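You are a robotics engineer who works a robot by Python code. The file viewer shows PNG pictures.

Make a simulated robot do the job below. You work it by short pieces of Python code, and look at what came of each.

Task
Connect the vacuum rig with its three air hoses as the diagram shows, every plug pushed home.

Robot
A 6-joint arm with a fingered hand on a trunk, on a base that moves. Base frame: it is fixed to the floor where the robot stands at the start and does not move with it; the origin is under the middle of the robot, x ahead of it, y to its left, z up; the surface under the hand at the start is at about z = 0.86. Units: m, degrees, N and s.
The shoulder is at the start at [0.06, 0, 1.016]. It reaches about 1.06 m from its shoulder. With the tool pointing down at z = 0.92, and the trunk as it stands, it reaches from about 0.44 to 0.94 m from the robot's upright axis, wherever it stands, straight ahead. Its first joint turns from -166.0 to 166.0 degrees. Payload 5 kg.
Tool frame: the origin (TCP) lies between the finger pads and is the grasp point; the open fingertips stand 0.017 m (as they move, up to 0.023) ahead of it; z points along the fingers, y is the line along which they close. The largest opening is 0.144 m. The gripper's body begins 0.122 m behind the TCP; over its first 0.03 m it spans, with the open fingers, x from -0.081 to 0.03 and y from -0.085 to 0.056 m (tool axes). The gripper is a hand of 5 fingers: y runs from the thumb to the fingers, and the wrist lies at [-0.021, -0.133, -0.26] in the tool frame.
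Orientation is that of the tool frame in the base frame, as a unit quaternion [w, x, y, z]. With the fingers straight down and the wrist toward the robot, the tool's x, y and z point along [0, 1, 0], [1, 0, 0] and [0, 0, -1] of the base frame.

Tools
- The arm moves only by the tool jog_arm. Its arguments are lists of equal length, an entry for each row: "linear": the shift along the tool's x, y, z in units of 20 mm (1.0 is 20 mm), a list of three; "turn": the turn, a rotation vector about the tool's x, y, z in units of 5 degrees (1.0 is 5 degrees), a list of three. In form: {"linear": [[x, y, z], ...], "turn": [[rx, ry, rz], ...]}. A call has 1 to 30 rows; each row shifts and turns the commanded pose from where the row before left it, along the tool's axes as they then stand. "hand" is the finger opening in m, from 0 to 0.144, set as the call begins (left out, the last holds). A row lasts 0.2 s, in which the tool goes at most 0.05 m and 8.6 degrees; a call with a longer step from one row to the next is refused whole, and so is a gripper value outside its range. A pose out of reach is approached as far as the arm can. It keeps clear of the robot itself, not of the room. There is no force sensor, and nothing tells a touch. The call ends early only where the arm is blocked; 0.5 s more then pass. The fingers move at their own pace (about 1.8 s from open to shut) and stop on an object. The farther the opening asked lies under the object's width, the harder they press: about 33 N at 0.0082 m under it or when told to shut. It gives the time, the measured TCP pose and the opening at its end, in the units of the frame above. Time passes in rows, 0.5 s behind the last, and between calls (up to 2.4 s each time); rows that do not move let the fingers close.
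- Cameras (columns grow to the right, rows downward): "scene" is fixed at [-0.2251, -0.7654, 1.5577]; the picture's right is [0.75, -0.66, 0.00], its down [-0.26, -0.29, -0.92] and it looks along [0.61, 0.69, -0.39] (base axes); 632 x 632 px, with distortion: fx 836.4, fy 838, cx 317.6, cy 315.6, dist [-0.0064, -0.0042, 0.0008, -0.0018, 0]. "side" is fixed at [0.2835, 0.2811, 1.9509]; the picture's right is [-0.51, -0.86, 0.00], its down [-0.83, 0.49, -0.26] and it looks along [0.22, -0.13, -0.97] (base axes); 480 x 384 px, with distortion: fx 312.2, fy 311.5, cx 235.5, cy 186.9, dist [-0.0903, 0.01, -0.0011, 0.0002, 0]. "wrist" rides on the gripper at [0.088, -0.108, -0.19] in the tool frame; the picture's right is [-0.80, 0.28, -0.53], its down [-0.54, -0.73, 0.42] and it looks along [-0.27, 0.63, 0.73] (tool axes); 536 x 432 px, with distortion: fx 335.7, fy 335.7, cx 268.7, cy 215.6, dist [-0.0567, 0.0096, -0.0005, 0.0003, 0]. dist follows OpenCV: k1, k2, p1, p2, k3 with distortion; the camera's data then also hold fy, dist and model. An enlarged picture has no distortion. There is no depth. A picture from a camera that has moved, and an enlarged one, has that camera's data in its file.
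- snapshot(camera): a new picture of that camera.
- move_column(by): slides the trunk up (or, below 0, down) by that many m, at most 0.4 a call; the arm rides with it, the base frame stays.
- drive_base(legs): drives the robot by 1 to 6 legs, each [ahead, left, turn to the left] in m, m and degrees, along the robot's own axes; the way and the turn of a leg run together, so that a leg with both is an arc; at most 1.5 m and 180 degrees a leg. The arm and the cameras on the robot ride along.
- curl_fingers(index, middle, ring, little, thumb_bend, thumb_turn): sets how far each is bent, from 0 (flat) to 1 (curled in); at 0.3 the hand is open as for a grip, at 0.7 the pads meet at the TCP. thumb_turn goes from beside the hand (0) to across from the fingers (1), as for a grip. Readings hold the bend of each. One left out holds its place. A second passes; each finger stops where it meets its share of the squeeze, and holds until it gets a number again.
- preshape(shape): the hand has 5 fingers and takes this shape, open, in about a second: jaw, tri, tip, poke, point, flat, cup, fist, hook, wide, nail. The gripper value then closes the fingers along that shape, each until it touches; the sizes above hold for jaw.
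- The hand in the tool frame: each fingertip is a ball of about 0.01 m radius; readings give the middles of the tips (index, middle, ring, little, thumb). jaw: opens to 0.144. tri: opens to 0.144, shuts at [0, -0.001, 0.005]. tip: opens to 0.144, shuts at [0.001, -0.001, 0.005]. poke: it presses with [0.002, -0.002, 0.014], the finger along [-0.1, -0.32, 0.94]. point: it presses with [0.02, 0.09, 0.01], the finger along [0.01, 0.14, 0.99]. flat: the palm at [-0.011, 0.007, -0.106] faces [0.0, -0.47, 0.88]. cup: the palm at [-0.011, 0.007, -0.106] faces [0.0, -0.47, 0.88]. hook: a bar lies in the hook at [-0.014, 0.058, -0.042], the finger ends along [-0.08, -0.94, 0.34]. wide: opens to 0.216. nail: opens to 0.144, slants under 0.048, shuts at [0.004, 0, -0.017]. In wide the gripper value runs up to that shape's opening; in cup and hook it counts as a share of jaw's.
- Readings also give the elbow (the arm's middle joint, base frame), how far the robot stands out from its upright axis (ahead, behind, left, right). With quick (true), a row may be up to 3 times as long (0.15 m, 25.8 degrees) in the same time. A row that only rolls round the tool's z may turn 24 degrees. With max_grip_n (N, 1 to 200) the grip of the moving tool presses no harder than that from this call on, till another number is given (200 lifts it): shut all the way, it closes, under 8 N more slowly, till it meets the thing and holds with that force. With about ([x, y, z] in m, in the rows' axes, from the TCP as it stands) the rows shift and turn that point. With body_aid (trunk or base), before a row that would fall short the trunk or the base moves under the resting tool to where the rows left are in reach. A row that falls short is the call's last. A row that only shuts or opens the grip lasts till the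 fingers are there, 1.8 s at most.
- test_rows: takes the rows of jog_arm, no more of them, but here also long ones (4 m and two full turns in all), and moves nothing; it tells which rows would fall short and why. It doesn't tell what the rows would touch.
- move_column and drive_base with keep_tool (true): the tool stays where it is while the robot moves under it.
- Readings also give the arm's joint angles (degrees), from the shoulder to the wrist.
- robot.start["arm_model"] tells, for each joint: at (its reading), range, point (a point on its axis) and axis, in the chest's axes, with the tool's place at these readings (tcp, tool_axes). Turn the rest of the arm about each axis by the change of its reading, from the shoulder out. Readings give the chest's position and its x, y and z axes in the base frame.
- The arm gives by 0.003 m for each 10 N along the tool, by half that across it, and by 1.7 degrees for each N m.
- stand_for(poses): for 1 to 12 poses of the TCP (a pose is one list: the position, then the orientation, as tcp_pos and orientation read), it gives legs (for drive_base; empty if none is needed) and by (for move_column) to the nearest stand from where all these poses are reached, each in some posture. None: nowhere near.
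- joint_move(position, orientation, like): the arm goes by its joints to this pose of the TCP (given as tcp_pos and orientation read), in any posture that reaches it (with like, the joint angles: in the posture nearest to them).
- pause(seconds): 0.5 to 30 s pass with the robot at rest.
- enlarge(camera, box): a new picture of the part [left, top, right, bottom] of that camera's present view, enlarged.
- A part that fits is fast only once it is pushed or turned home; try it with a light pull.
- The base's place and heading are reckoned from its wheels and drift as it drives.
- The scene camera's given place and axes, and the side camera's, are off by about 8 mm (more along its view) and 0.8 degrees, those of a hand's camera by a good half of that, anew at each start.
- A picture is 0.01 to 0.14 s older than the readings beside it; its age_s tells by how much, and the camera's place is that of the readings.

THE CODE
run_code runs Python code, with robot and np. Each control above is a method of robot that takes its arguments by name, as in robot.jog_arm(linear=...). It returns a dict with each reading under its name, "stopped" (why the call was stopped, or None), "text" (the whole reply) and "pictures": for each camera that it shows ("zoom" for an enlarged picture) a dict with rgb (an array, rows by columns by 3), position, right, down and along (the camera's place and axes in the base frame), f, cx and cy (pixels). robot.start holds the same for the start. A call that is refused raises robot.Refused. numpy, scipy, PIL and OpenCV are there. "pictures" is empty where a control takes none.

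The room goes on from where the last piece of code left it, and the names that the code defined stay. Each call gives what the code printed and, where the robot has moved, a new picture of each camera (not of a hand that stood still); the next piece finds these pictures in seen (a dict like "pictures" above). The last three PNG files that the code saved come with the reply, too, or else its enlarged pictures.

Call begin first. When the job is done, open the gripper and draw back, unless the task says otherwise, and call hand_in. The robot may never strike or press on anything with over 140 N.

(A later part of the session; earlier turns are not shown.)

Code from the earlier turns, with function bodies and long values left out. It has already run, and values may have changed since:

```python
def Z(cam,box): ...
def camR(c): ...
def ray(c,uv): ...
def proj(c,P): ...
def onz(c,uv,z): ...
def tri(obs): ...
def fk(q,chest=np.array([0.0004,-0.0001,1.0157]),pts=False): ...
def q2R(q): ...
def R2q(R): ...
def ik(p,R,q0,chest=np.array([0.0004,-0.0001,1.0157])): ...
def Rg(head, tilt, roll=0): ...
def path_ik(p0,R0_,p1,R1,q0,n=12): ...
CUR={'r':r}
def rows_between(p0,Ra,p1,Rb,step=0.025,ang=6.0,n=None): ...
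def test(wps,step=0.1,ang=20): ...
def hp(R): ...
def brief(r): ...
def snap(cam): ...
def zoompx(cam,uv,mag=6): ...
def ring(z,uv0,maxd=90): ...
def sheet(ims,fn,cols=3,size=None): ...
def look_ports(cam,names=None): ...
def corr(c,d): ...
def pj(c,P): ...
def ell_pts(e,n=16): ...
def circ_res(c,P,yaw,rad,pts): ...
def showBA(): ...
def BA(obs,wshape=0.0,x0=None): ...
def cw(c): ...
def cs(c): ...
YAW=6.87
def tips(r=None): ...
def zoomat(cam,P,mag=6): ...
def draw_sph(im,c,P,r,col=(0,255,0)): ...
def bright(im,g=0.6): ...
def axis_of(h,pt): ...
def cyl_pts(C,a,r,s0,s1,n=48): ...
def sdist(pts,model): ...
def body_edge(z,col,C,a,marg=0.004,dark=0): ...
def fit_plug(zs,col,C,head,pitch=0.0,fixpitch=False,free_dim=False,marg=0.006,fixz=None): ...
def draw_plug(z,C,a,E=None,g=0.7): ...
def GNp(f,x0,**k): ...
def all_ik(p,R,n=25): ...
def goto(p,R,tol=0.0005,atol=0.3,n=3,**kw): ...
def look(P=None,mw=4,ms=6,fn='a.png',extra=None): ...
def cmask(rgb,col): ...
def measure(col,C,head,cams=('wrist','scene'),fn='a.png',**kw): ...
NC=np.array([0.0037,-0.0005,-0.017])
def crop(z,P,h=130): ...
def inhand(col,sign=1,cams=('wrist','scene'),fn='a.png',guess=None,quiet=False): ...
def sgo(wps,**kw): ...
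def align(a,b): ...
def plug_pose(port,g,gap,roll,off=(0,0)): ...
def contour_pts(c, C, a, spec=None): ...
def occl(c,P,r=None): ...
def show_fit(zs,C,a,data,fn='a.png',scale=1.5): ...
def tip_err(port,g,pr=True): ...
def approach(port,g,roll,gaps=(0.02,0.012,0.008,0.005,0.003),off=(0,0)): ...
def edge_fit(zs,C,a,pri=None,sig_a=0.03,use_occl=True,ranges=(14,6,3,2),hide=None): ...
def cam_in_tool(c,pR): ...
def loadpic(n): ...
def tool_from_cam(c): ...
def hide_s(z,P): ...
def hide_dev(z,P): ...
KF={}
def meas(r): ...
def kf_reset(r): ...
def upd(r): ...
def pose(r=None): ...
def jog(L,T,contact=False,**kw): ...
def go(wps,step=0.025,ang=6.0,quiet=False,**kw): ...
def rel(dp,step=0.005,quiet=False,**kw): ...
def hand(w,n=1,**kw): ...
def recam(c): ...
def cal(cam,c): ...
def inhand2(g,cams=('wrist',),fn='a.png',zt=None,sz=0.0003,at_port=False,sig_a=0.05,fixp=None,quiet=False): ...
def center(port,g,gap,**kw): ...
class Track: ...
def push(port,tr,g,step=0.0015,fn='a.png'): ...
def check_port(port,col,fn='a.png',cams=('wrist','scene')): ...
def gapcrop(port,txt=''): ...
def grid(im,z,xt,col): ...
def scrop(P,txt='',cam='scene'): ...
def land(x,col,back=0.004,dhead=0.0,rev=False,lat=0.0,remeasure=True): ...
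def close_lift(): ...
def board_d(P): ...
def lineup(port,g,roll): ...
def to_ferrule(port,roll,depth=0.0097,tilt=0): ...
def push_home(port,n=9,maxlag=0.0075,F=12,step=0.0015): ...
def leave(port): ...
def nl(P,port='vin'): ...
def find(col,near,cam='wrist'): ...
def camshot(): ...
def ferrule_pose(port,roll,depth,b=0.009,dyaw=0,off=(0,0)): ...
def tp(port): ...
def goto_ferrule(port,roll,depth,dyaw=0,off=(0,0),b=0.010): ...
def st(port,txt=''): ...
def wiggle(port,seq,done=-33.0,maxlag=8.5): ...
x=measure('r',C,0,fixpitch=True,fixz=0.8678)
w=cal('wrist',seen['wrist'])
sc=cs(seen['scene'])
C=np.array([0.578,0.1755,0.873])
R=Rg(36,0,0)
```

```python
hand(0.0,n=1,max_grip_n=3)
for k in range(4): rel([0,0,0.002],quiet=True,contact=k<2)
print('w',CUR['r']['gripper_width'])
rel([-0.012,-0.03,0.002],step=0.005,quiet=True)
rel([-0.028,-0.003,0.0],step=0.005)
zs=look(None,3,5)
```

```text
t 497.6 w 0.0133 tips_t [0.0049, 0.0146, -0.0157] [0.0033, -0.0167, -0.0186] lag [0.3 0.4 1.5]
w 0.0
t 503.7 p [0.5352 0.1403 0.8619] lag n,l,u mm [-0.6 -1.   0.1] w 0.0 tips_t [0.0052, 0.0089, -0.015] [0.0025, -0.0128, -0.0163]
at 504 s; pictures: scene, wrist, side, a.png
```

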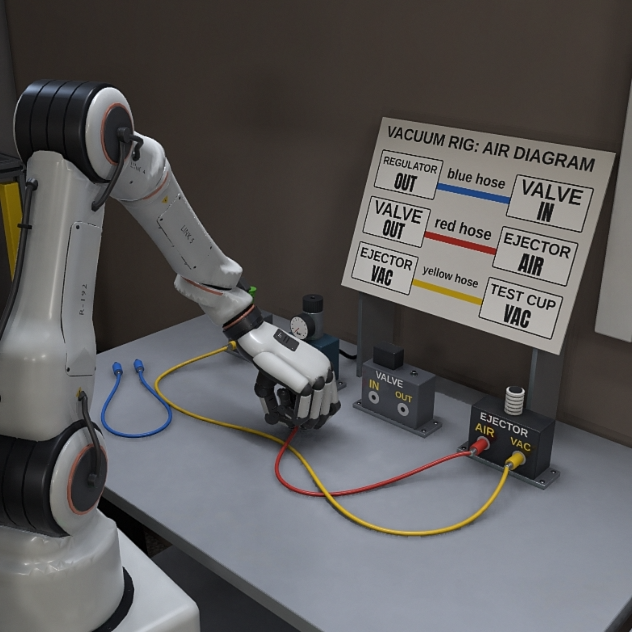

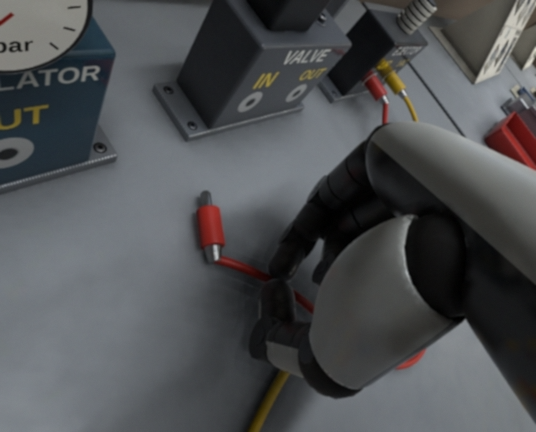

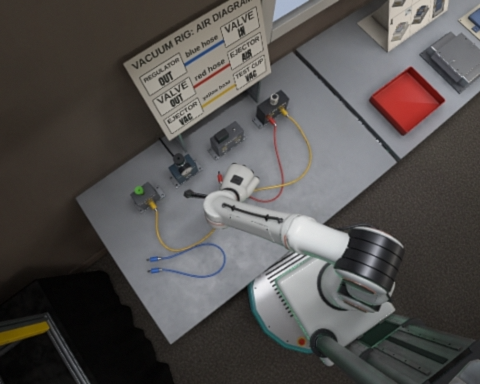

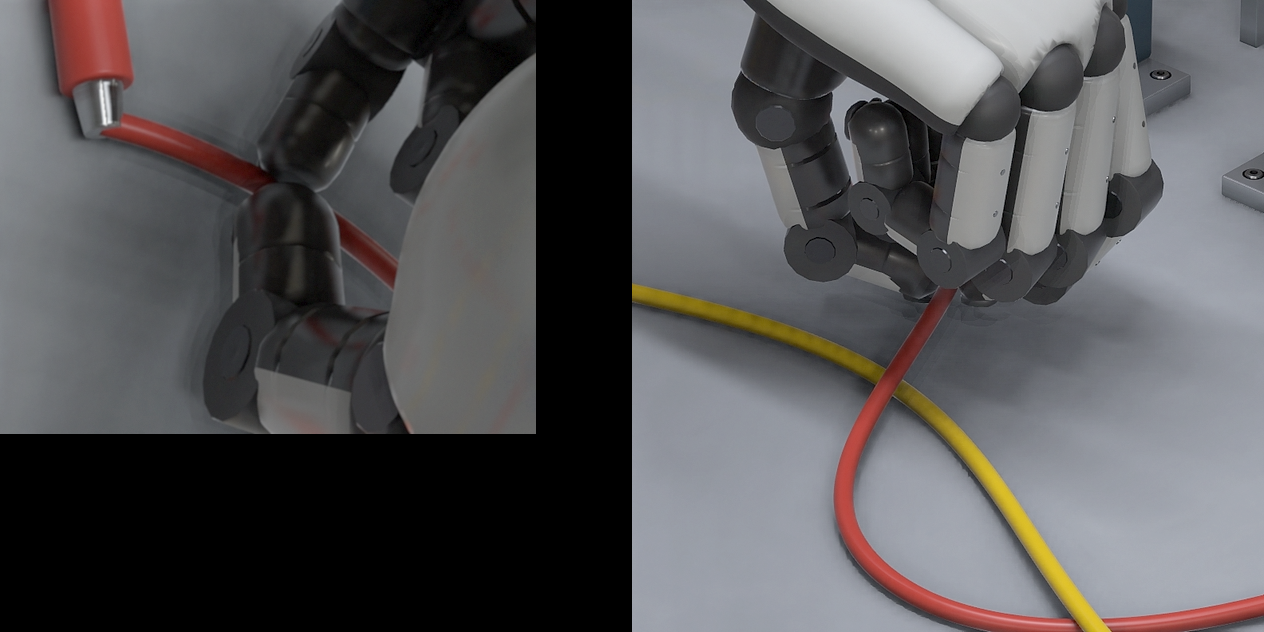

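```python
rel([0,0,-0.005],step=0.003,quiet=True)
hand(0.028,n=3,max_grip_n=3)
rel([0,0,0.04],step=0.008,quiet=True)
C=np.array([0.5875,0.169,0.868])
R=Rg(-14,0,0);sgo((C+[-0.01,0,0.055]-R@NC,R),step=0.015)
C=find('r',C);print(C)
x=measure('r',C,-15,fixpitch=True,fixz=0.8678)
print('from reg',nl(x[:3],'reg'),'from vin',nl(x[:3],'vin'))
```

```text
t 506.0 w 0.0283 tips_t [0.0029, 0.0255, -0.0165] [0.003, -0.0242, -0.0174] lag [-0.1 -0.1 -0.3]
t 509.8 p [0.5734 0.1695 0.9065] h/t/r [-13.88  -0.08   0.11] w 0.0283 J [-30, 34, 0, 86, -60, 107, 107] chestz 1.0624 
   lag mm [-0.5  0.1  0.7]
[0.5956 0.179  0.868 ]
r C [0.5945 0.1792 0.8678] head,pitch [-20.1   0. ] n [209, 119]
from reg [-59. -72. -28.] from vin [-59.  88. -28.]
at 510 s; pictures: scene, wrist, side, a.png
```

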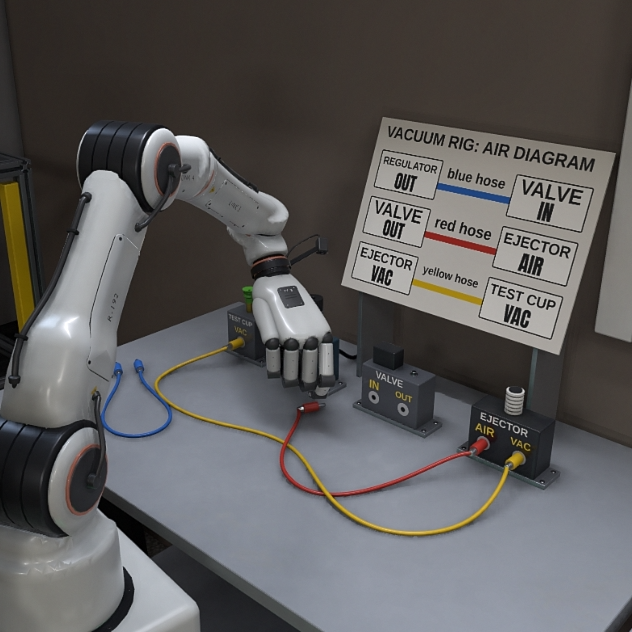

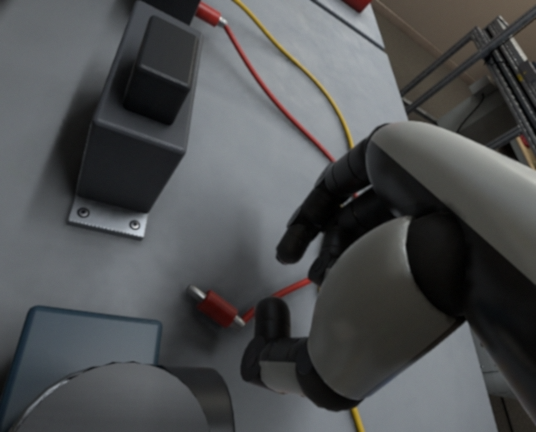

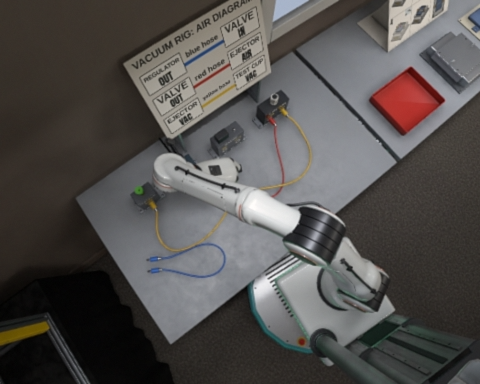

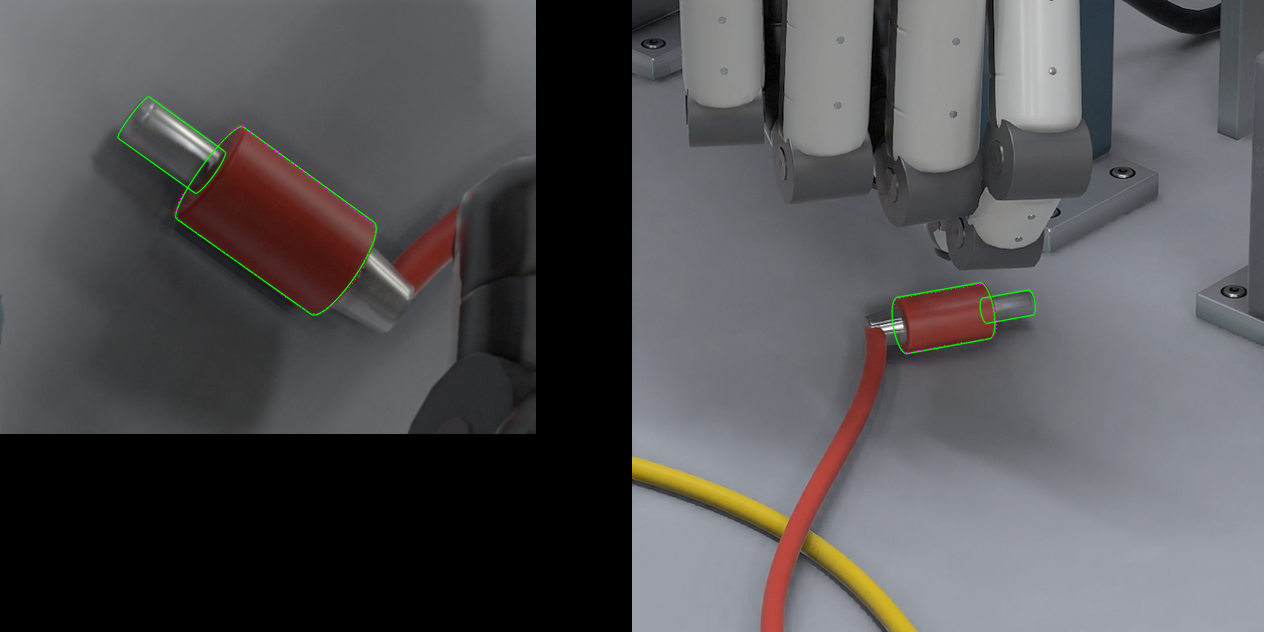

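```python
p,R=pose();go((p,Rg(0,0,0)),quiet=True)
C=land(x,'r',back=0.002,dhead=20)
zs=look(C,4,6)
```

```text
remeasured shift mm [0. 0.] deg 0.0 0
t 516.1 p [0.5888 0.1791 0.852 ] lag n,l,u mm [-0.3 -0.3  1. ] w 0.029 tips_t [0.0025, 0.0234, -0.0165] [0.003, -0.0242, -0.0174]
tips [[0.5909 0.1553 0.8696]
 [0.5915 0.2029 0.8705]] aim [0.5926 0.1799 0.873 ]
at 516 s; pictures: scene, wrist, side, a.png
```

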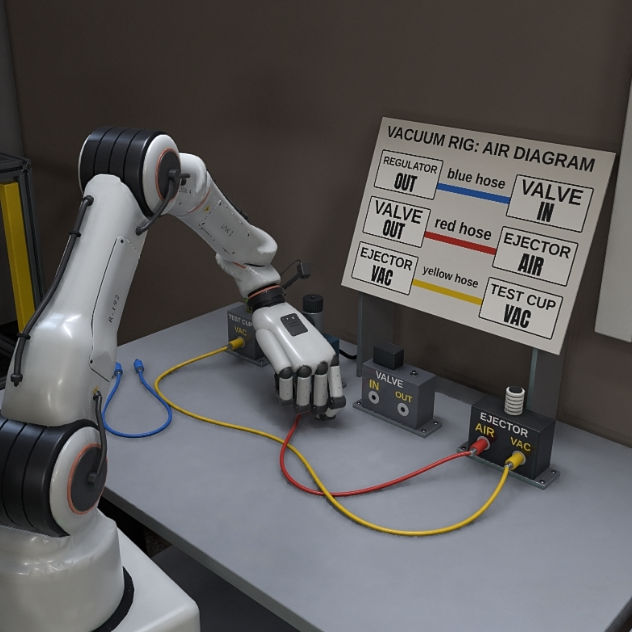

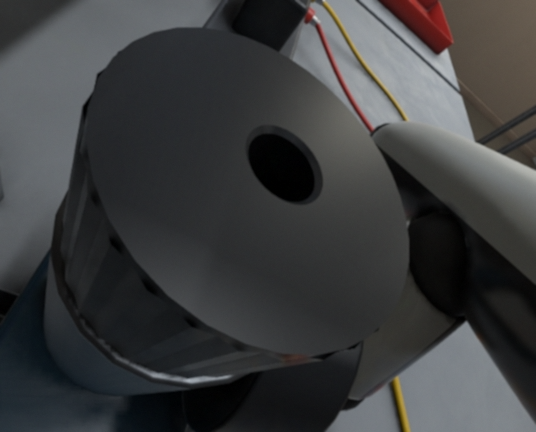

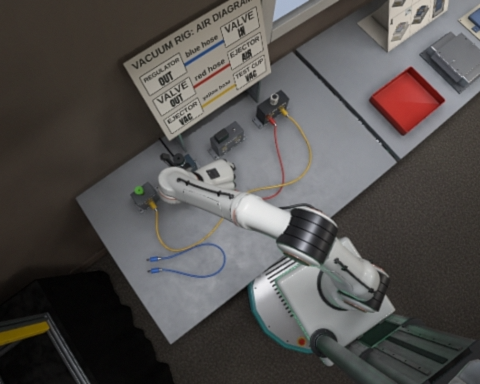

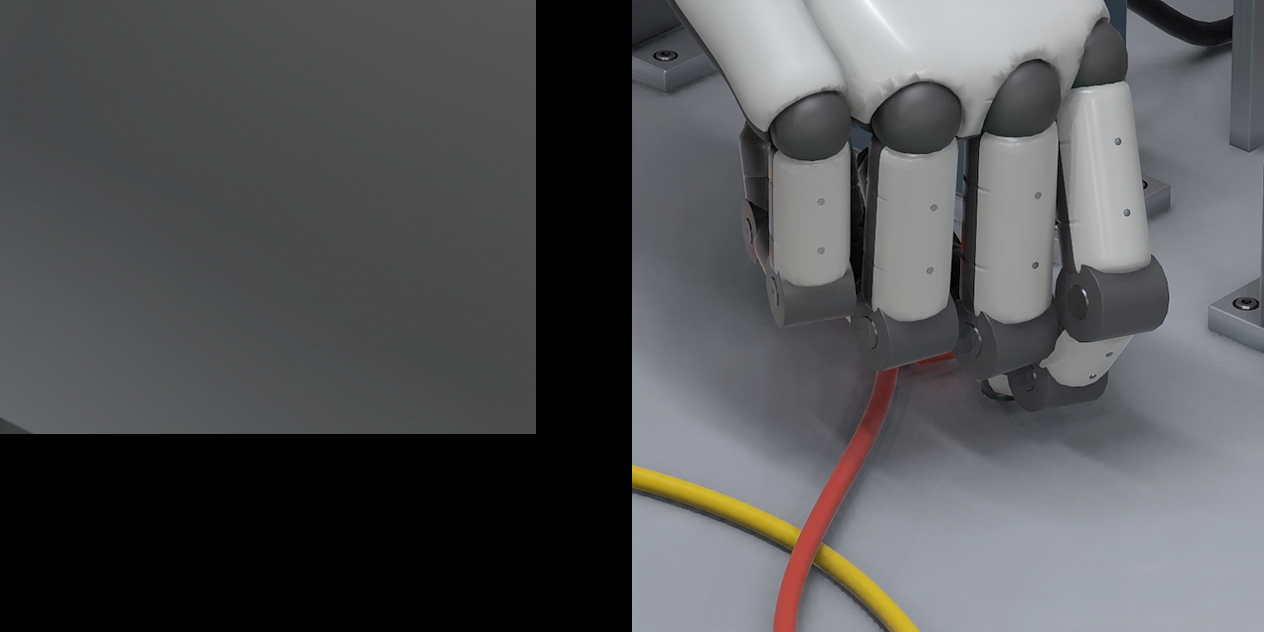

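```python
ok=close_lift();print(ok)
if ok:
    rel([0,0,0.012],step=0.004,quiet=True)
    rel([-0.035,-0.03,0.0],step=0.008,quiet=True)
    rel([0,-0.06,0.0],step=0.008)
zs=look(None,4,6)
```

```text
t 517.6 w 0.0141 tips_t [0.0033, 0.0149, -0.0171] [0.003, -0.0192, -0.0181] lag [ 0.2 -0.1  0.7]
w 0.0105
t 520.6 p [0.5889 0.1794 0.87  ] lag n,l,u mm [0.3 0.1 1.1] w 0.0105 tips_t [0.0031, 0.0144, -0.0158] [0.003, -0.0184, -0.0174]
t 521.7 w 0.0101 tips_t [0.0045, 0.0145, -0.0155] [0.0032, -0.0177, -0.0177] lag [0.5 0.2 0.6]
True
t 526.5 p [0.5535 0.0893 0.8814] lag n,l,u mm [-0.8 -0.5 -0.7] w 0.0101 tips_t [0.0036, 0.014, -0.0161] [0.0047, -0.017, -0.0182]
at 526 s; pictures: scene, wrist, side, a.png
```

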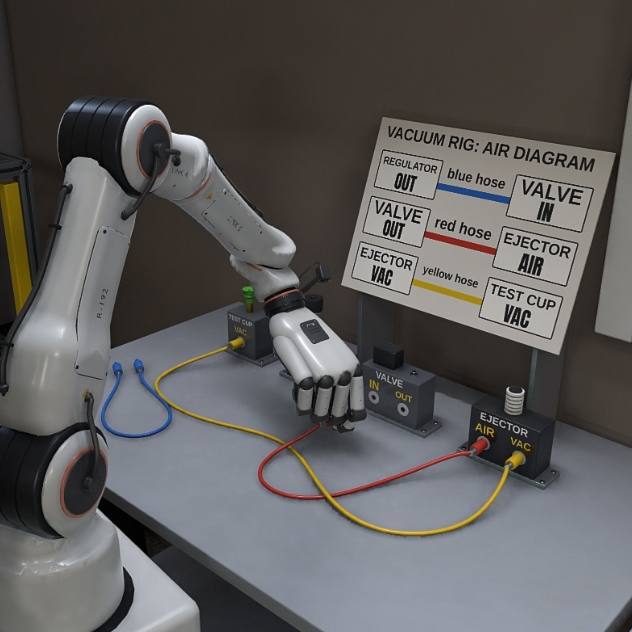

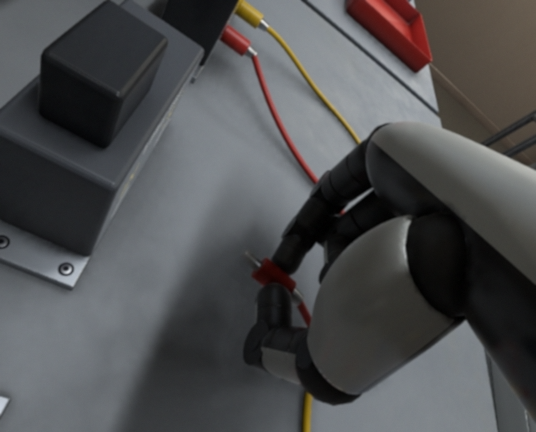

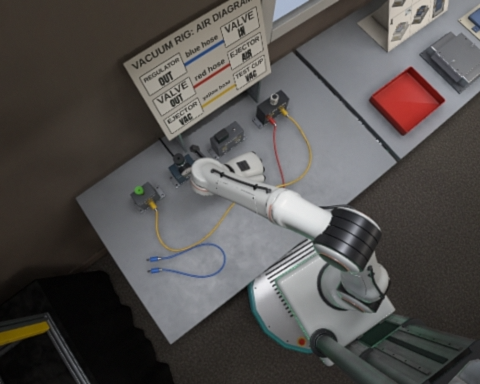

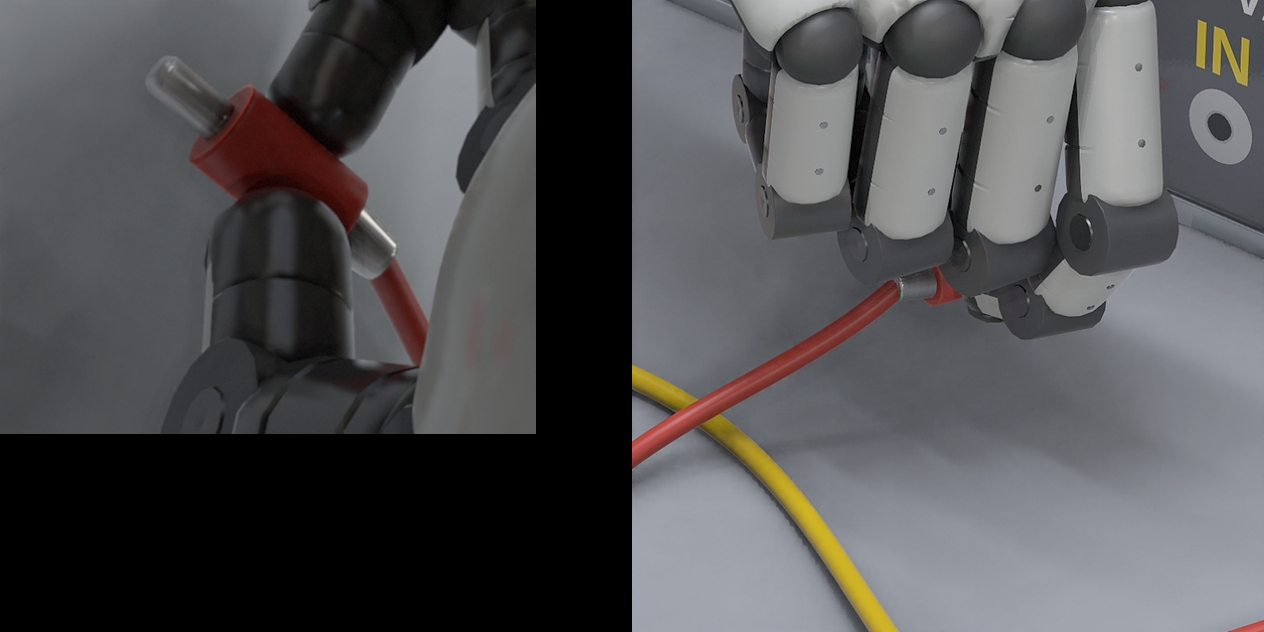

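```python
g=(np.array([0.005,0.0,-0.0131]),np.array([0.99,0.12,0.]))
g=inhand2(g,sz=0.0004,sig_a=0.1);g=inhand2((np.r_[g[0][:2],-0.0131],g[1]),sz=0.0004,sig_a=0.1)
```

```text
C_t [  5.6   0.  -13.2] a_t [0.957 0.257 0.138] tip_t [30.9  6.8 -9.5] sd [0.18 0.25 0.37] [0.6 0.8] n [56]
C_t [  6.    0.1 -13.1] a_t [0.958 0.252 0.135] tip_t [31.4  6.8 -9.6] sd [0.18 0.24 0.35] [0.6 0.8] n [56]
at 526 s; pictures: a.png
```

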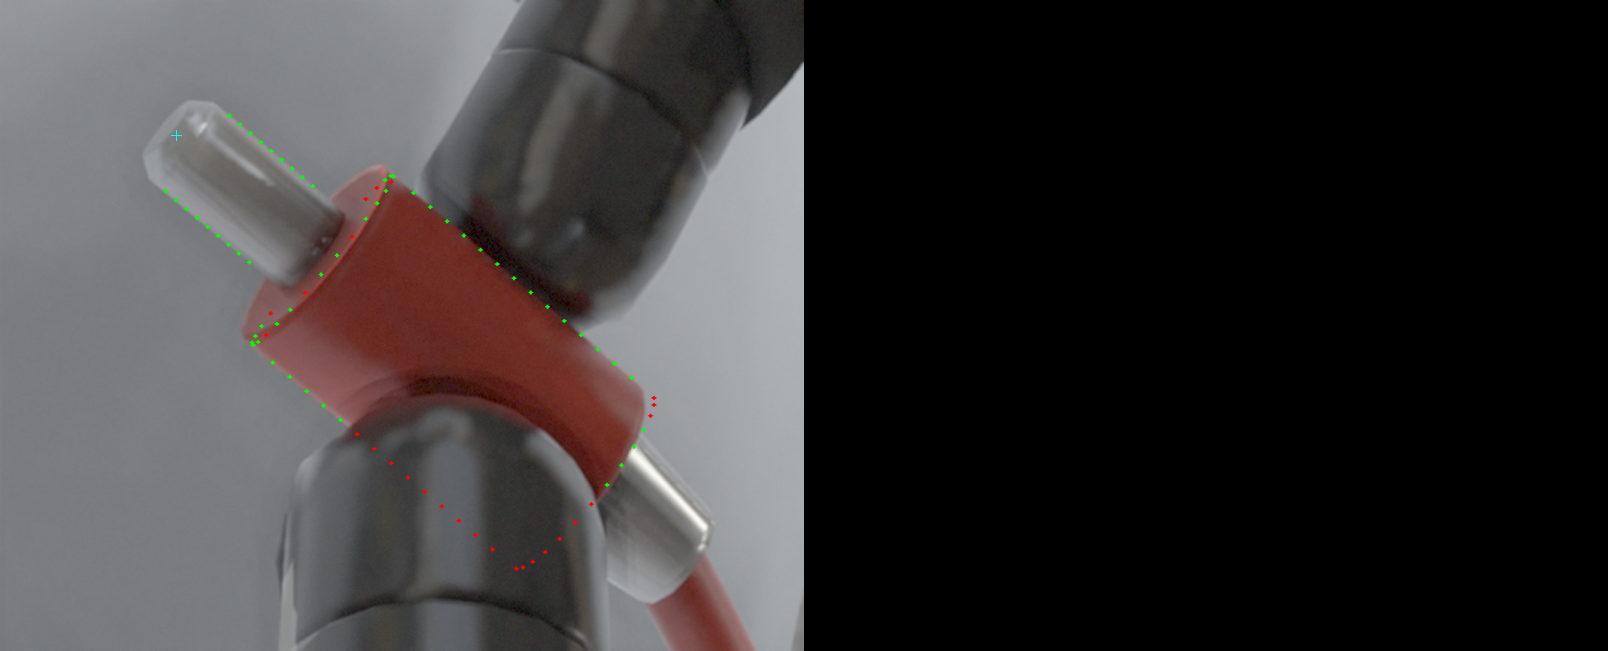

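```python
R=Rg(16,0,0);C=np.array([0.575,0.055,0.873])
sgo((C+[0,0,0.02]-R@NC,R),step=0.008,ang=3,quiet=True)
go((C+[0,0,0.006]-R@NC,R),step=0.005,quiet=True)
rel([0,0,-0.0075],step=0.002,contact=True)
hand(0.028,n=3,max_grip_n=3)
rel([0,0,0.035],step=0.007,quiet=True)
rel([-0.015,0,0.015],step=0.01,quiet=True)
C=find('r',C*[1,1,0]+[0,0,0.868]);print(C)
x=measure('r',C,8,fixpitch=True,fixz=0.8678)
```

```text
t 530.3 p [0.5719 0.0532 0.8546] lag n,l,u mm [-0.9 -0.2  0.8] w 0.0094 tips_t [0.0036, 0.014, -0.0161] [0.0042, -0.0172, -0.0181]
t 532.4 w 0.0294 tips_t [0.0032, 0.0248, -0.0148] [0.0028, -0.0248, -0.0171] lag [-0.6 -1.1  1.4]
[0.862  0.0238 0.868 ]
r C [0.862  0.0238 0.8678] head,pitch [8. 0.] n [0, 0]
at 535 s; pictures: scene, wrist, side, a.png
```

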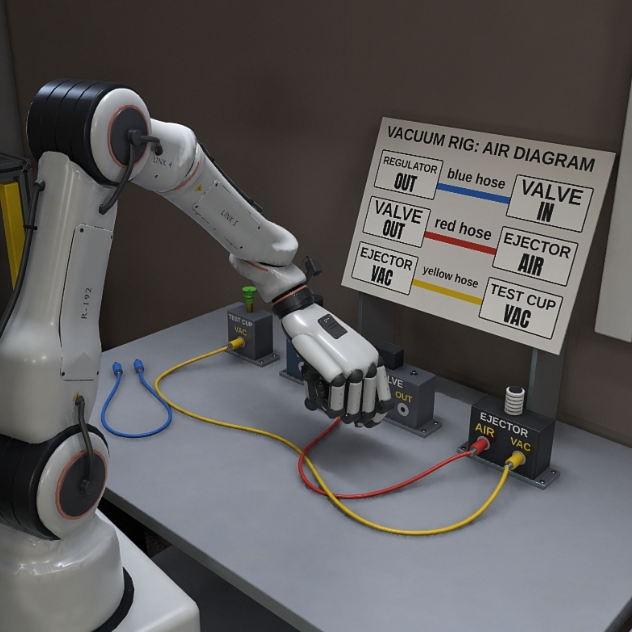

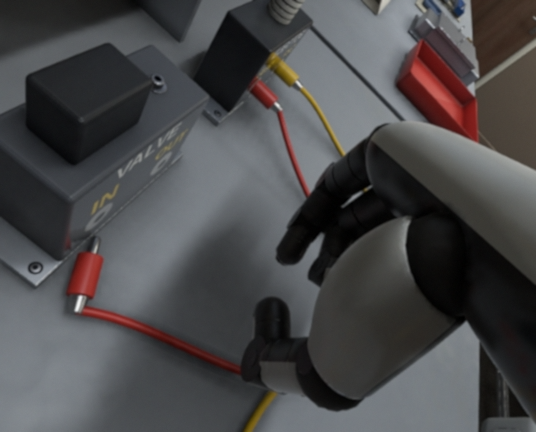

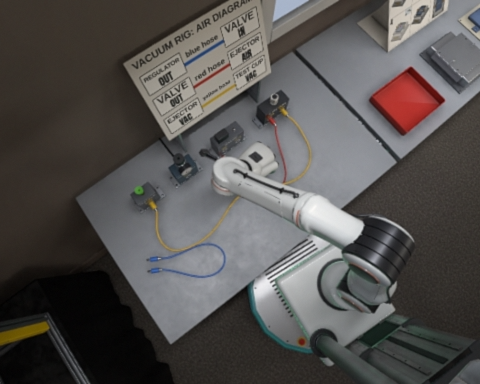

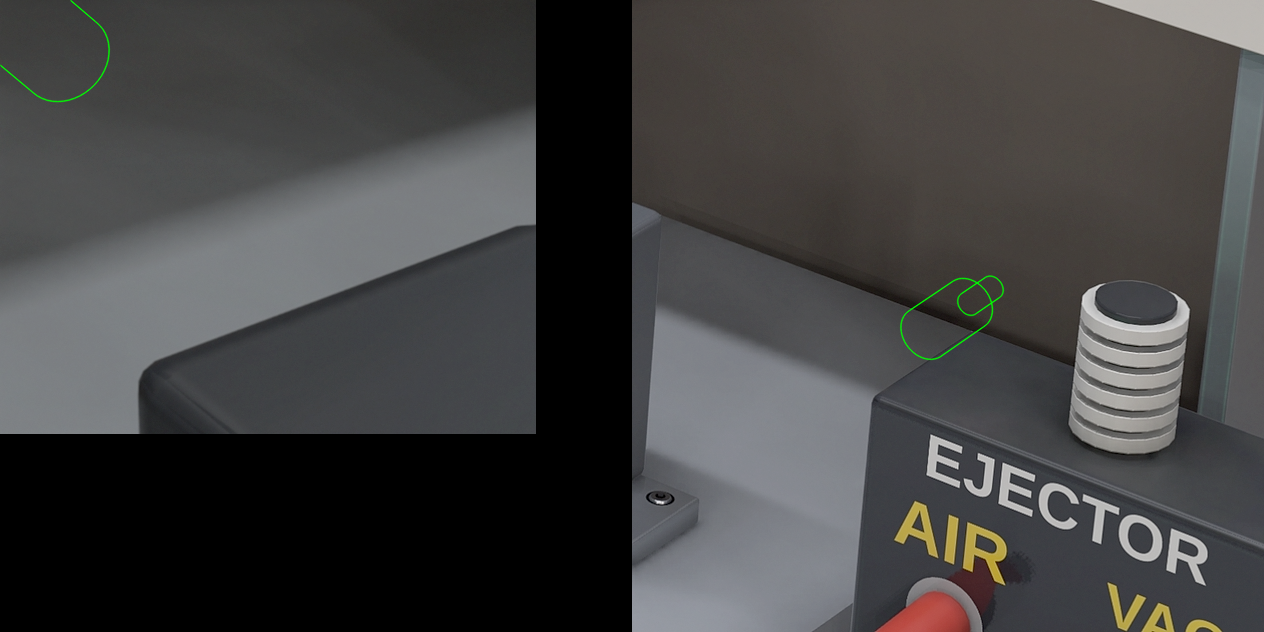

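```python
w=cal('wrist',seen['wrist'])
C=onz(w,(86,274),0.868);print(C)
x=measure('r',C,-50,cams=('wrist',),fixpitch=True,fixz=0.8678);print(nl(x[:3],'vin'))
for uv in [(79,311),(100,315),(120,320),(160,337),(200,354),(238,369)]:
    P=onz(w,uv,0.864);print('red',uv,P,nl(P,'vin'))
sc=cs(seen['scene'])
for uv in [(335,424),(315,441),(302,458),(305,480),(330,495),(380,490),(430,469)]:
    print('red sc',uv,onz(sc,uv,0.863))
```

```text
[0.6476 0.1197 0.868 ]
r C [0.647  0.1206 0.8677] head,pitch [-53.3  -0. ] n [261]
[-14.  23. -28.]
red (79, 311) [0.6334 0.1365 0.864 ] [-26.  41. -32.]
red (100, 315) [0.6232 0.1299 0.864 ] [-37.  35. -32.]
red (120, 320) [0.6125 0.1239 0.864 ] [-48.  31. -32.]
red (160, 337) [0.5865 0.1143 0.864 ] [-75.  24. -32.]
red (200, 354) [0.5584 0.1042 0.864 ] [-104.   18.  -32.]
red (238, 369) [0.53   0.0934 0.864 ] [-134.   10.  -32.]
red sc (335, 424) [0.5949 0.1175 0.863 ]
red sc (315, 441) [0.5353 0.0988 0.863 ]
red sc (302, 458) [0.4879 0.0745 0.863 ]
red sc (305, 480) [0.4533 0.0268 0.863 ]
red sc (330, 495) [ 0.4562 -0.0245  0.863 ]
red sc (380, 490) [ 0.5189 -0.0619  0.863 ]
red sc (430, 469) [ 0.6143 -0.0721  0.863 ]
at 535 s; pictures: a.png
```

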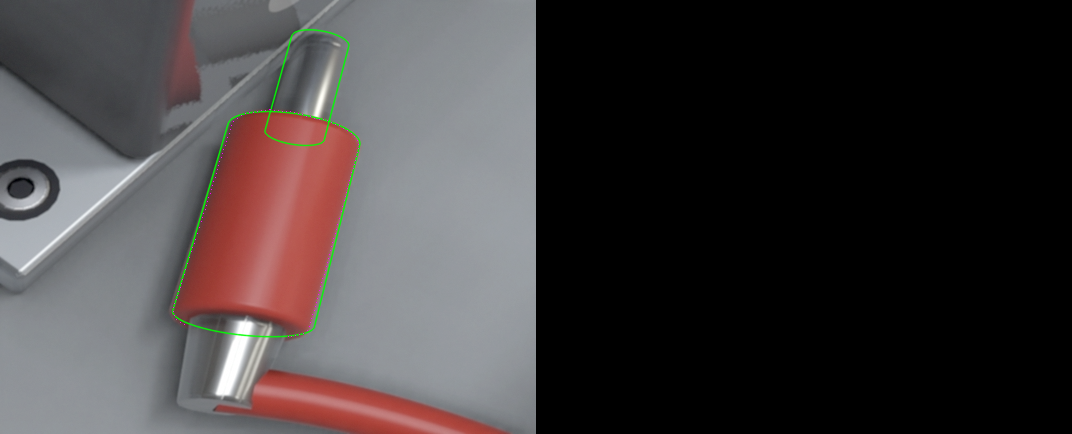

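```python
C=np.array([0.603,0.1203,0.873]);R=Rg(20,0,0)
hand(0.024,n=2,max_grip_n=3)
sgo([(C+[0,0,0.05]-R@NC,R),(C+[0,0,0.03]-R@NC,R)],step=0.012,quiet=True)
for h in (0.018,0.011,0.005): go((C+[0,0,h]-R@NC,R),quiet=True,step=0.007)
rel([0,0,-0.0088],step=0.002,contact=True)
hand(0.0,n=2,max_grip_n=4)
for k in range(4): rel([0,0,0.002],quiet=True,contact=k<2)
rel([-0.01,0,0.014],step=0.004)
zs=look(None,3,5)
```

```text
t 535.9 w 0.0251 tips_t [0.0029, 0.0232, -0.0152] [0.0029, -0.0227, -0.0182] lag [-0.1  0.4 -0.7]
t 541.6 p [0.5998 0.1186 0.8521] lag n,l,u mm [0.3 0.4 1.7] w 0.0249 tips_t [0.0045, 0.0224, -0.0168] [0.0029, -0.0227, -0.0182]
t 543.1 w 0.0 tips_t [0.0055, 0.0093, -0.0152] [0.0032, -0.012, -0.0169] lag [ 1.6 -0.3  2.5]
t 547.0 p [0.5902 0.1184 0.8736] lag n,l,u mm [0.8 0.5 0.2] w 0.0 tips_t [0.005, 0.0088, -0.0152] [0.0033, -0.012, -0.0169]
at 547 s; pictures: scene, wrist, side, a.png
```

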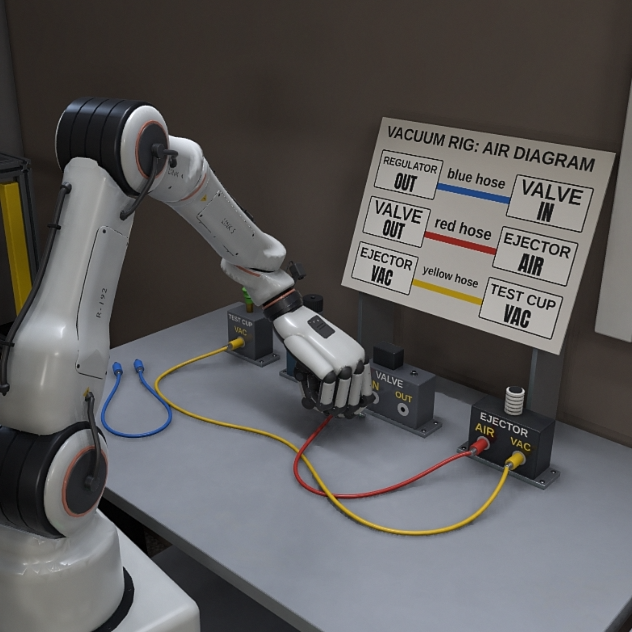

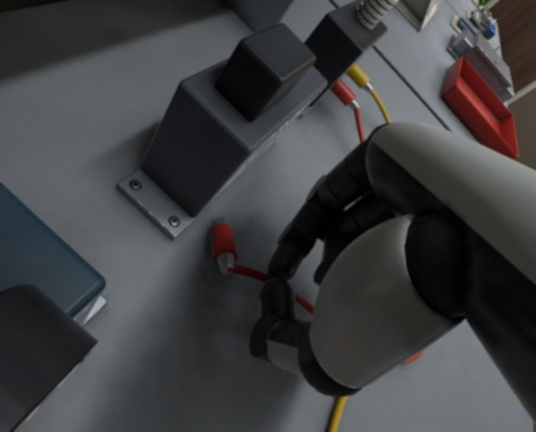

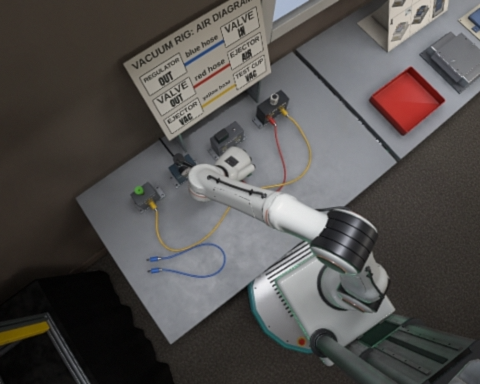

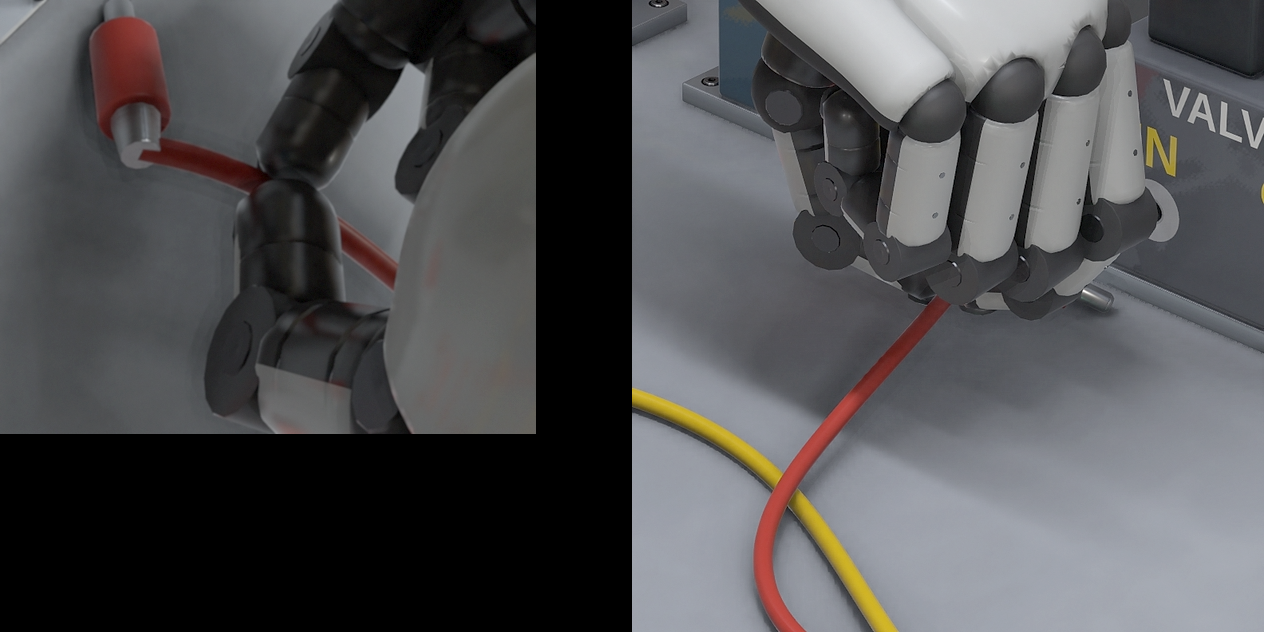

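```python
z0=pose()[0][2]
sgo([(np.array([0.575,0.16,z0]),Rg(33,0,0)),(np.array([0.572,0.215,z0]),Rg(45,0,0))],step=0.008,ang=3,quiet=True)
sgo([(np.array([0.512,0.19,z0]),Rg(50,0,0))],step=0.006,ang=3)
zs=look(None,2.5,5)
```

```text
t 553.0 p [0.5119 0.1895 0.8726] h/t/r [50.08 -0.02 -0.14] w 0.0 J [-38, 12, 0, 125, -67, 56, 100] chestz 1.0624 
   lag mm [-0.2 -0.8 -1.6]
at 553 s; pictures: scene, wrist, side, a.png
```

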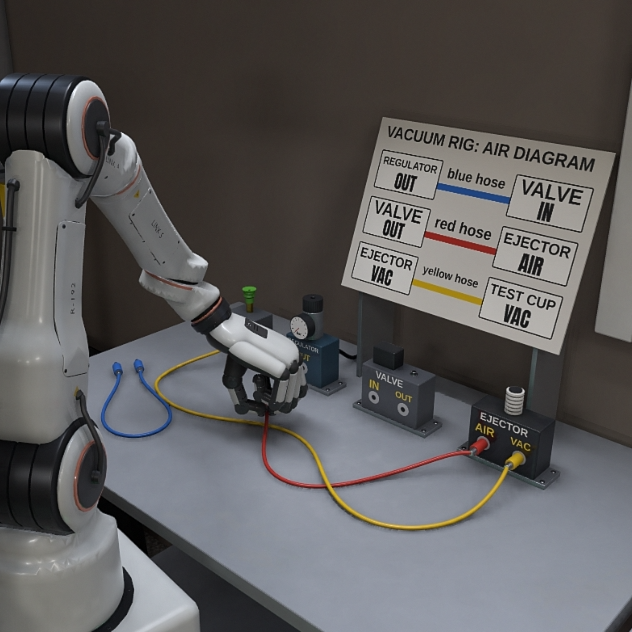

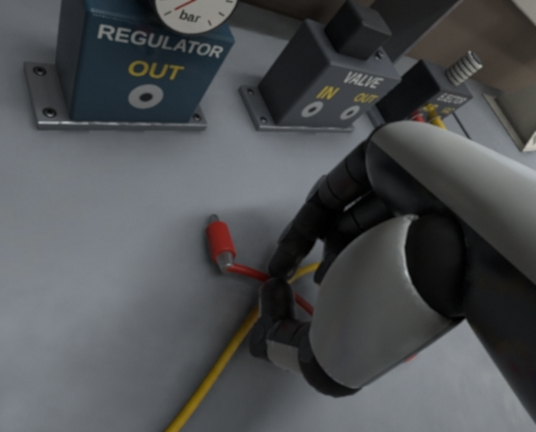

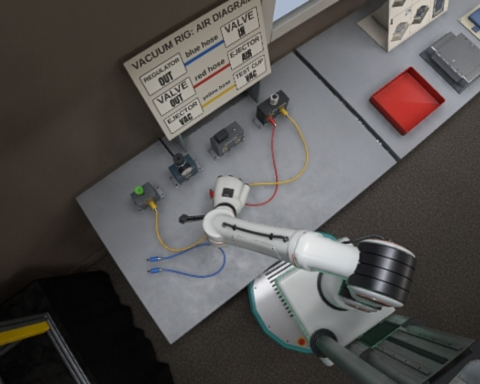

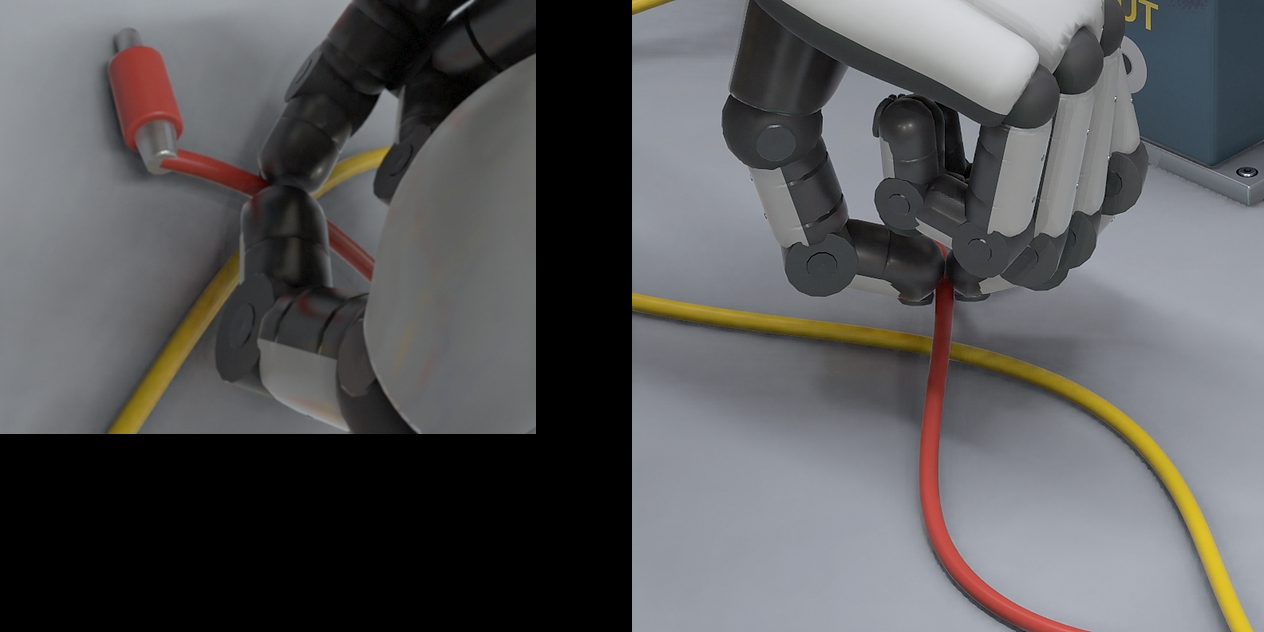

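```python
rel([0,0,-0.013],step=0.003,quiet=True)
hand(0.028,n=4,max_grip_n=3)
rel([0,0,0.04],step=0.008,quiet=True)
C=find('r',np.array([0.556,0.215,0.868]));print(C)
zs=look(C,2.5,5)
```

```text
t 556.3 w 0.0292 tips_t [0.0028, 0.0248, -0.0168] [0.0025, -0.027, -0.0186] lag [-0.7  0.9  0.6]
[0.5511 0.2233 0.868 ]
at 558 s; pictures: scene, wrist, side, a.png
```

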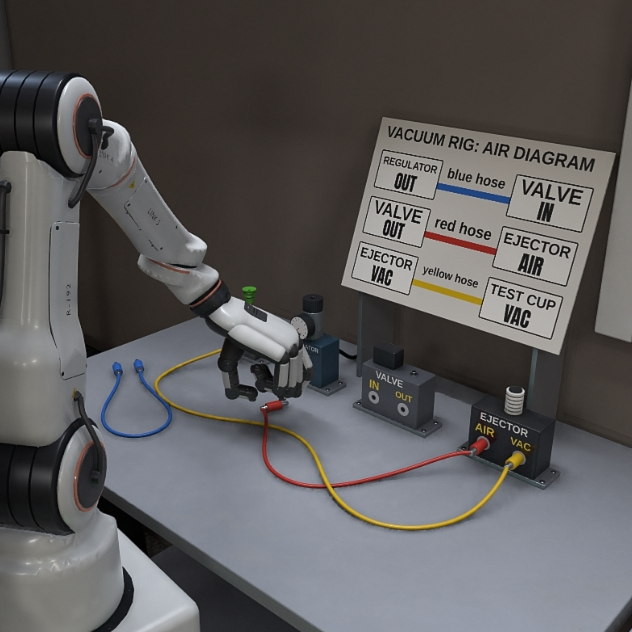

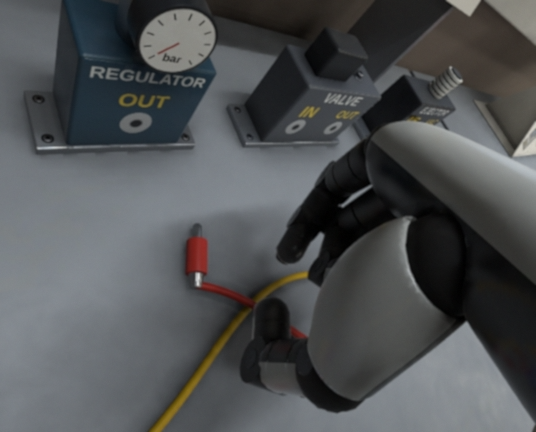

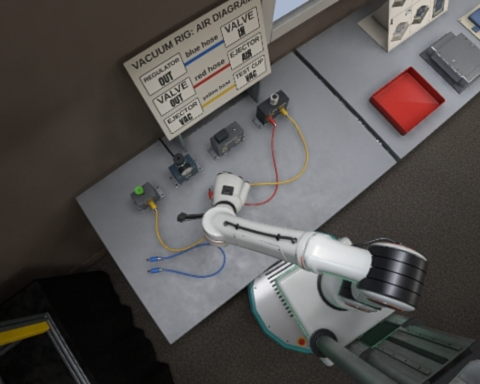

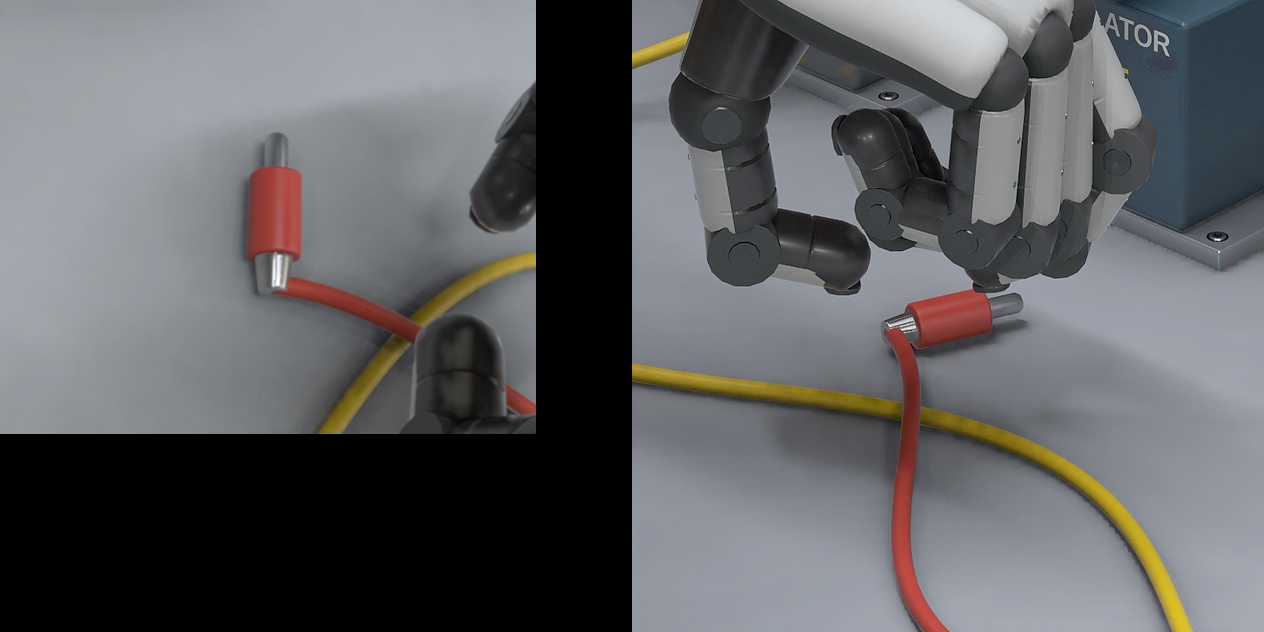

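```python
x=measure('r',C,-15,fixpitch=True,fixz=0.8678,fn='b.png')
h=np.degrees(x[3]);p,R=pose()
R=Rg(h,0,0);sgo((x[:3]+[0,0,0.055]-R@NC,R),step=0.012,ang=5,quiet=True)
C=land(x,'r')
zs=look(C,4,6)
```

```text
r C [0.5511 0.2227 0.8678] head,pitch [-14.6  -0. ] n [231, 118]
remeasured shift mm [-0.6 -0.6] deg -0.4 62
t 565.9 p [0.543  0.2239 0.8521] lag n,l,u mm [-1.6  1.1  1.1] w 0.0296 tips_t [0.0041, 0.0247, -0.0171] [0.0025, -0.027, -0.0186]
tips [[0.5389 0.1998 0.8703]
 [0.5508 0.2502 0.8719]] aim [0.5467 0.2231 0.873 ]
at 566 s; pictures: scene, wrist, side, b.png, a.png
```

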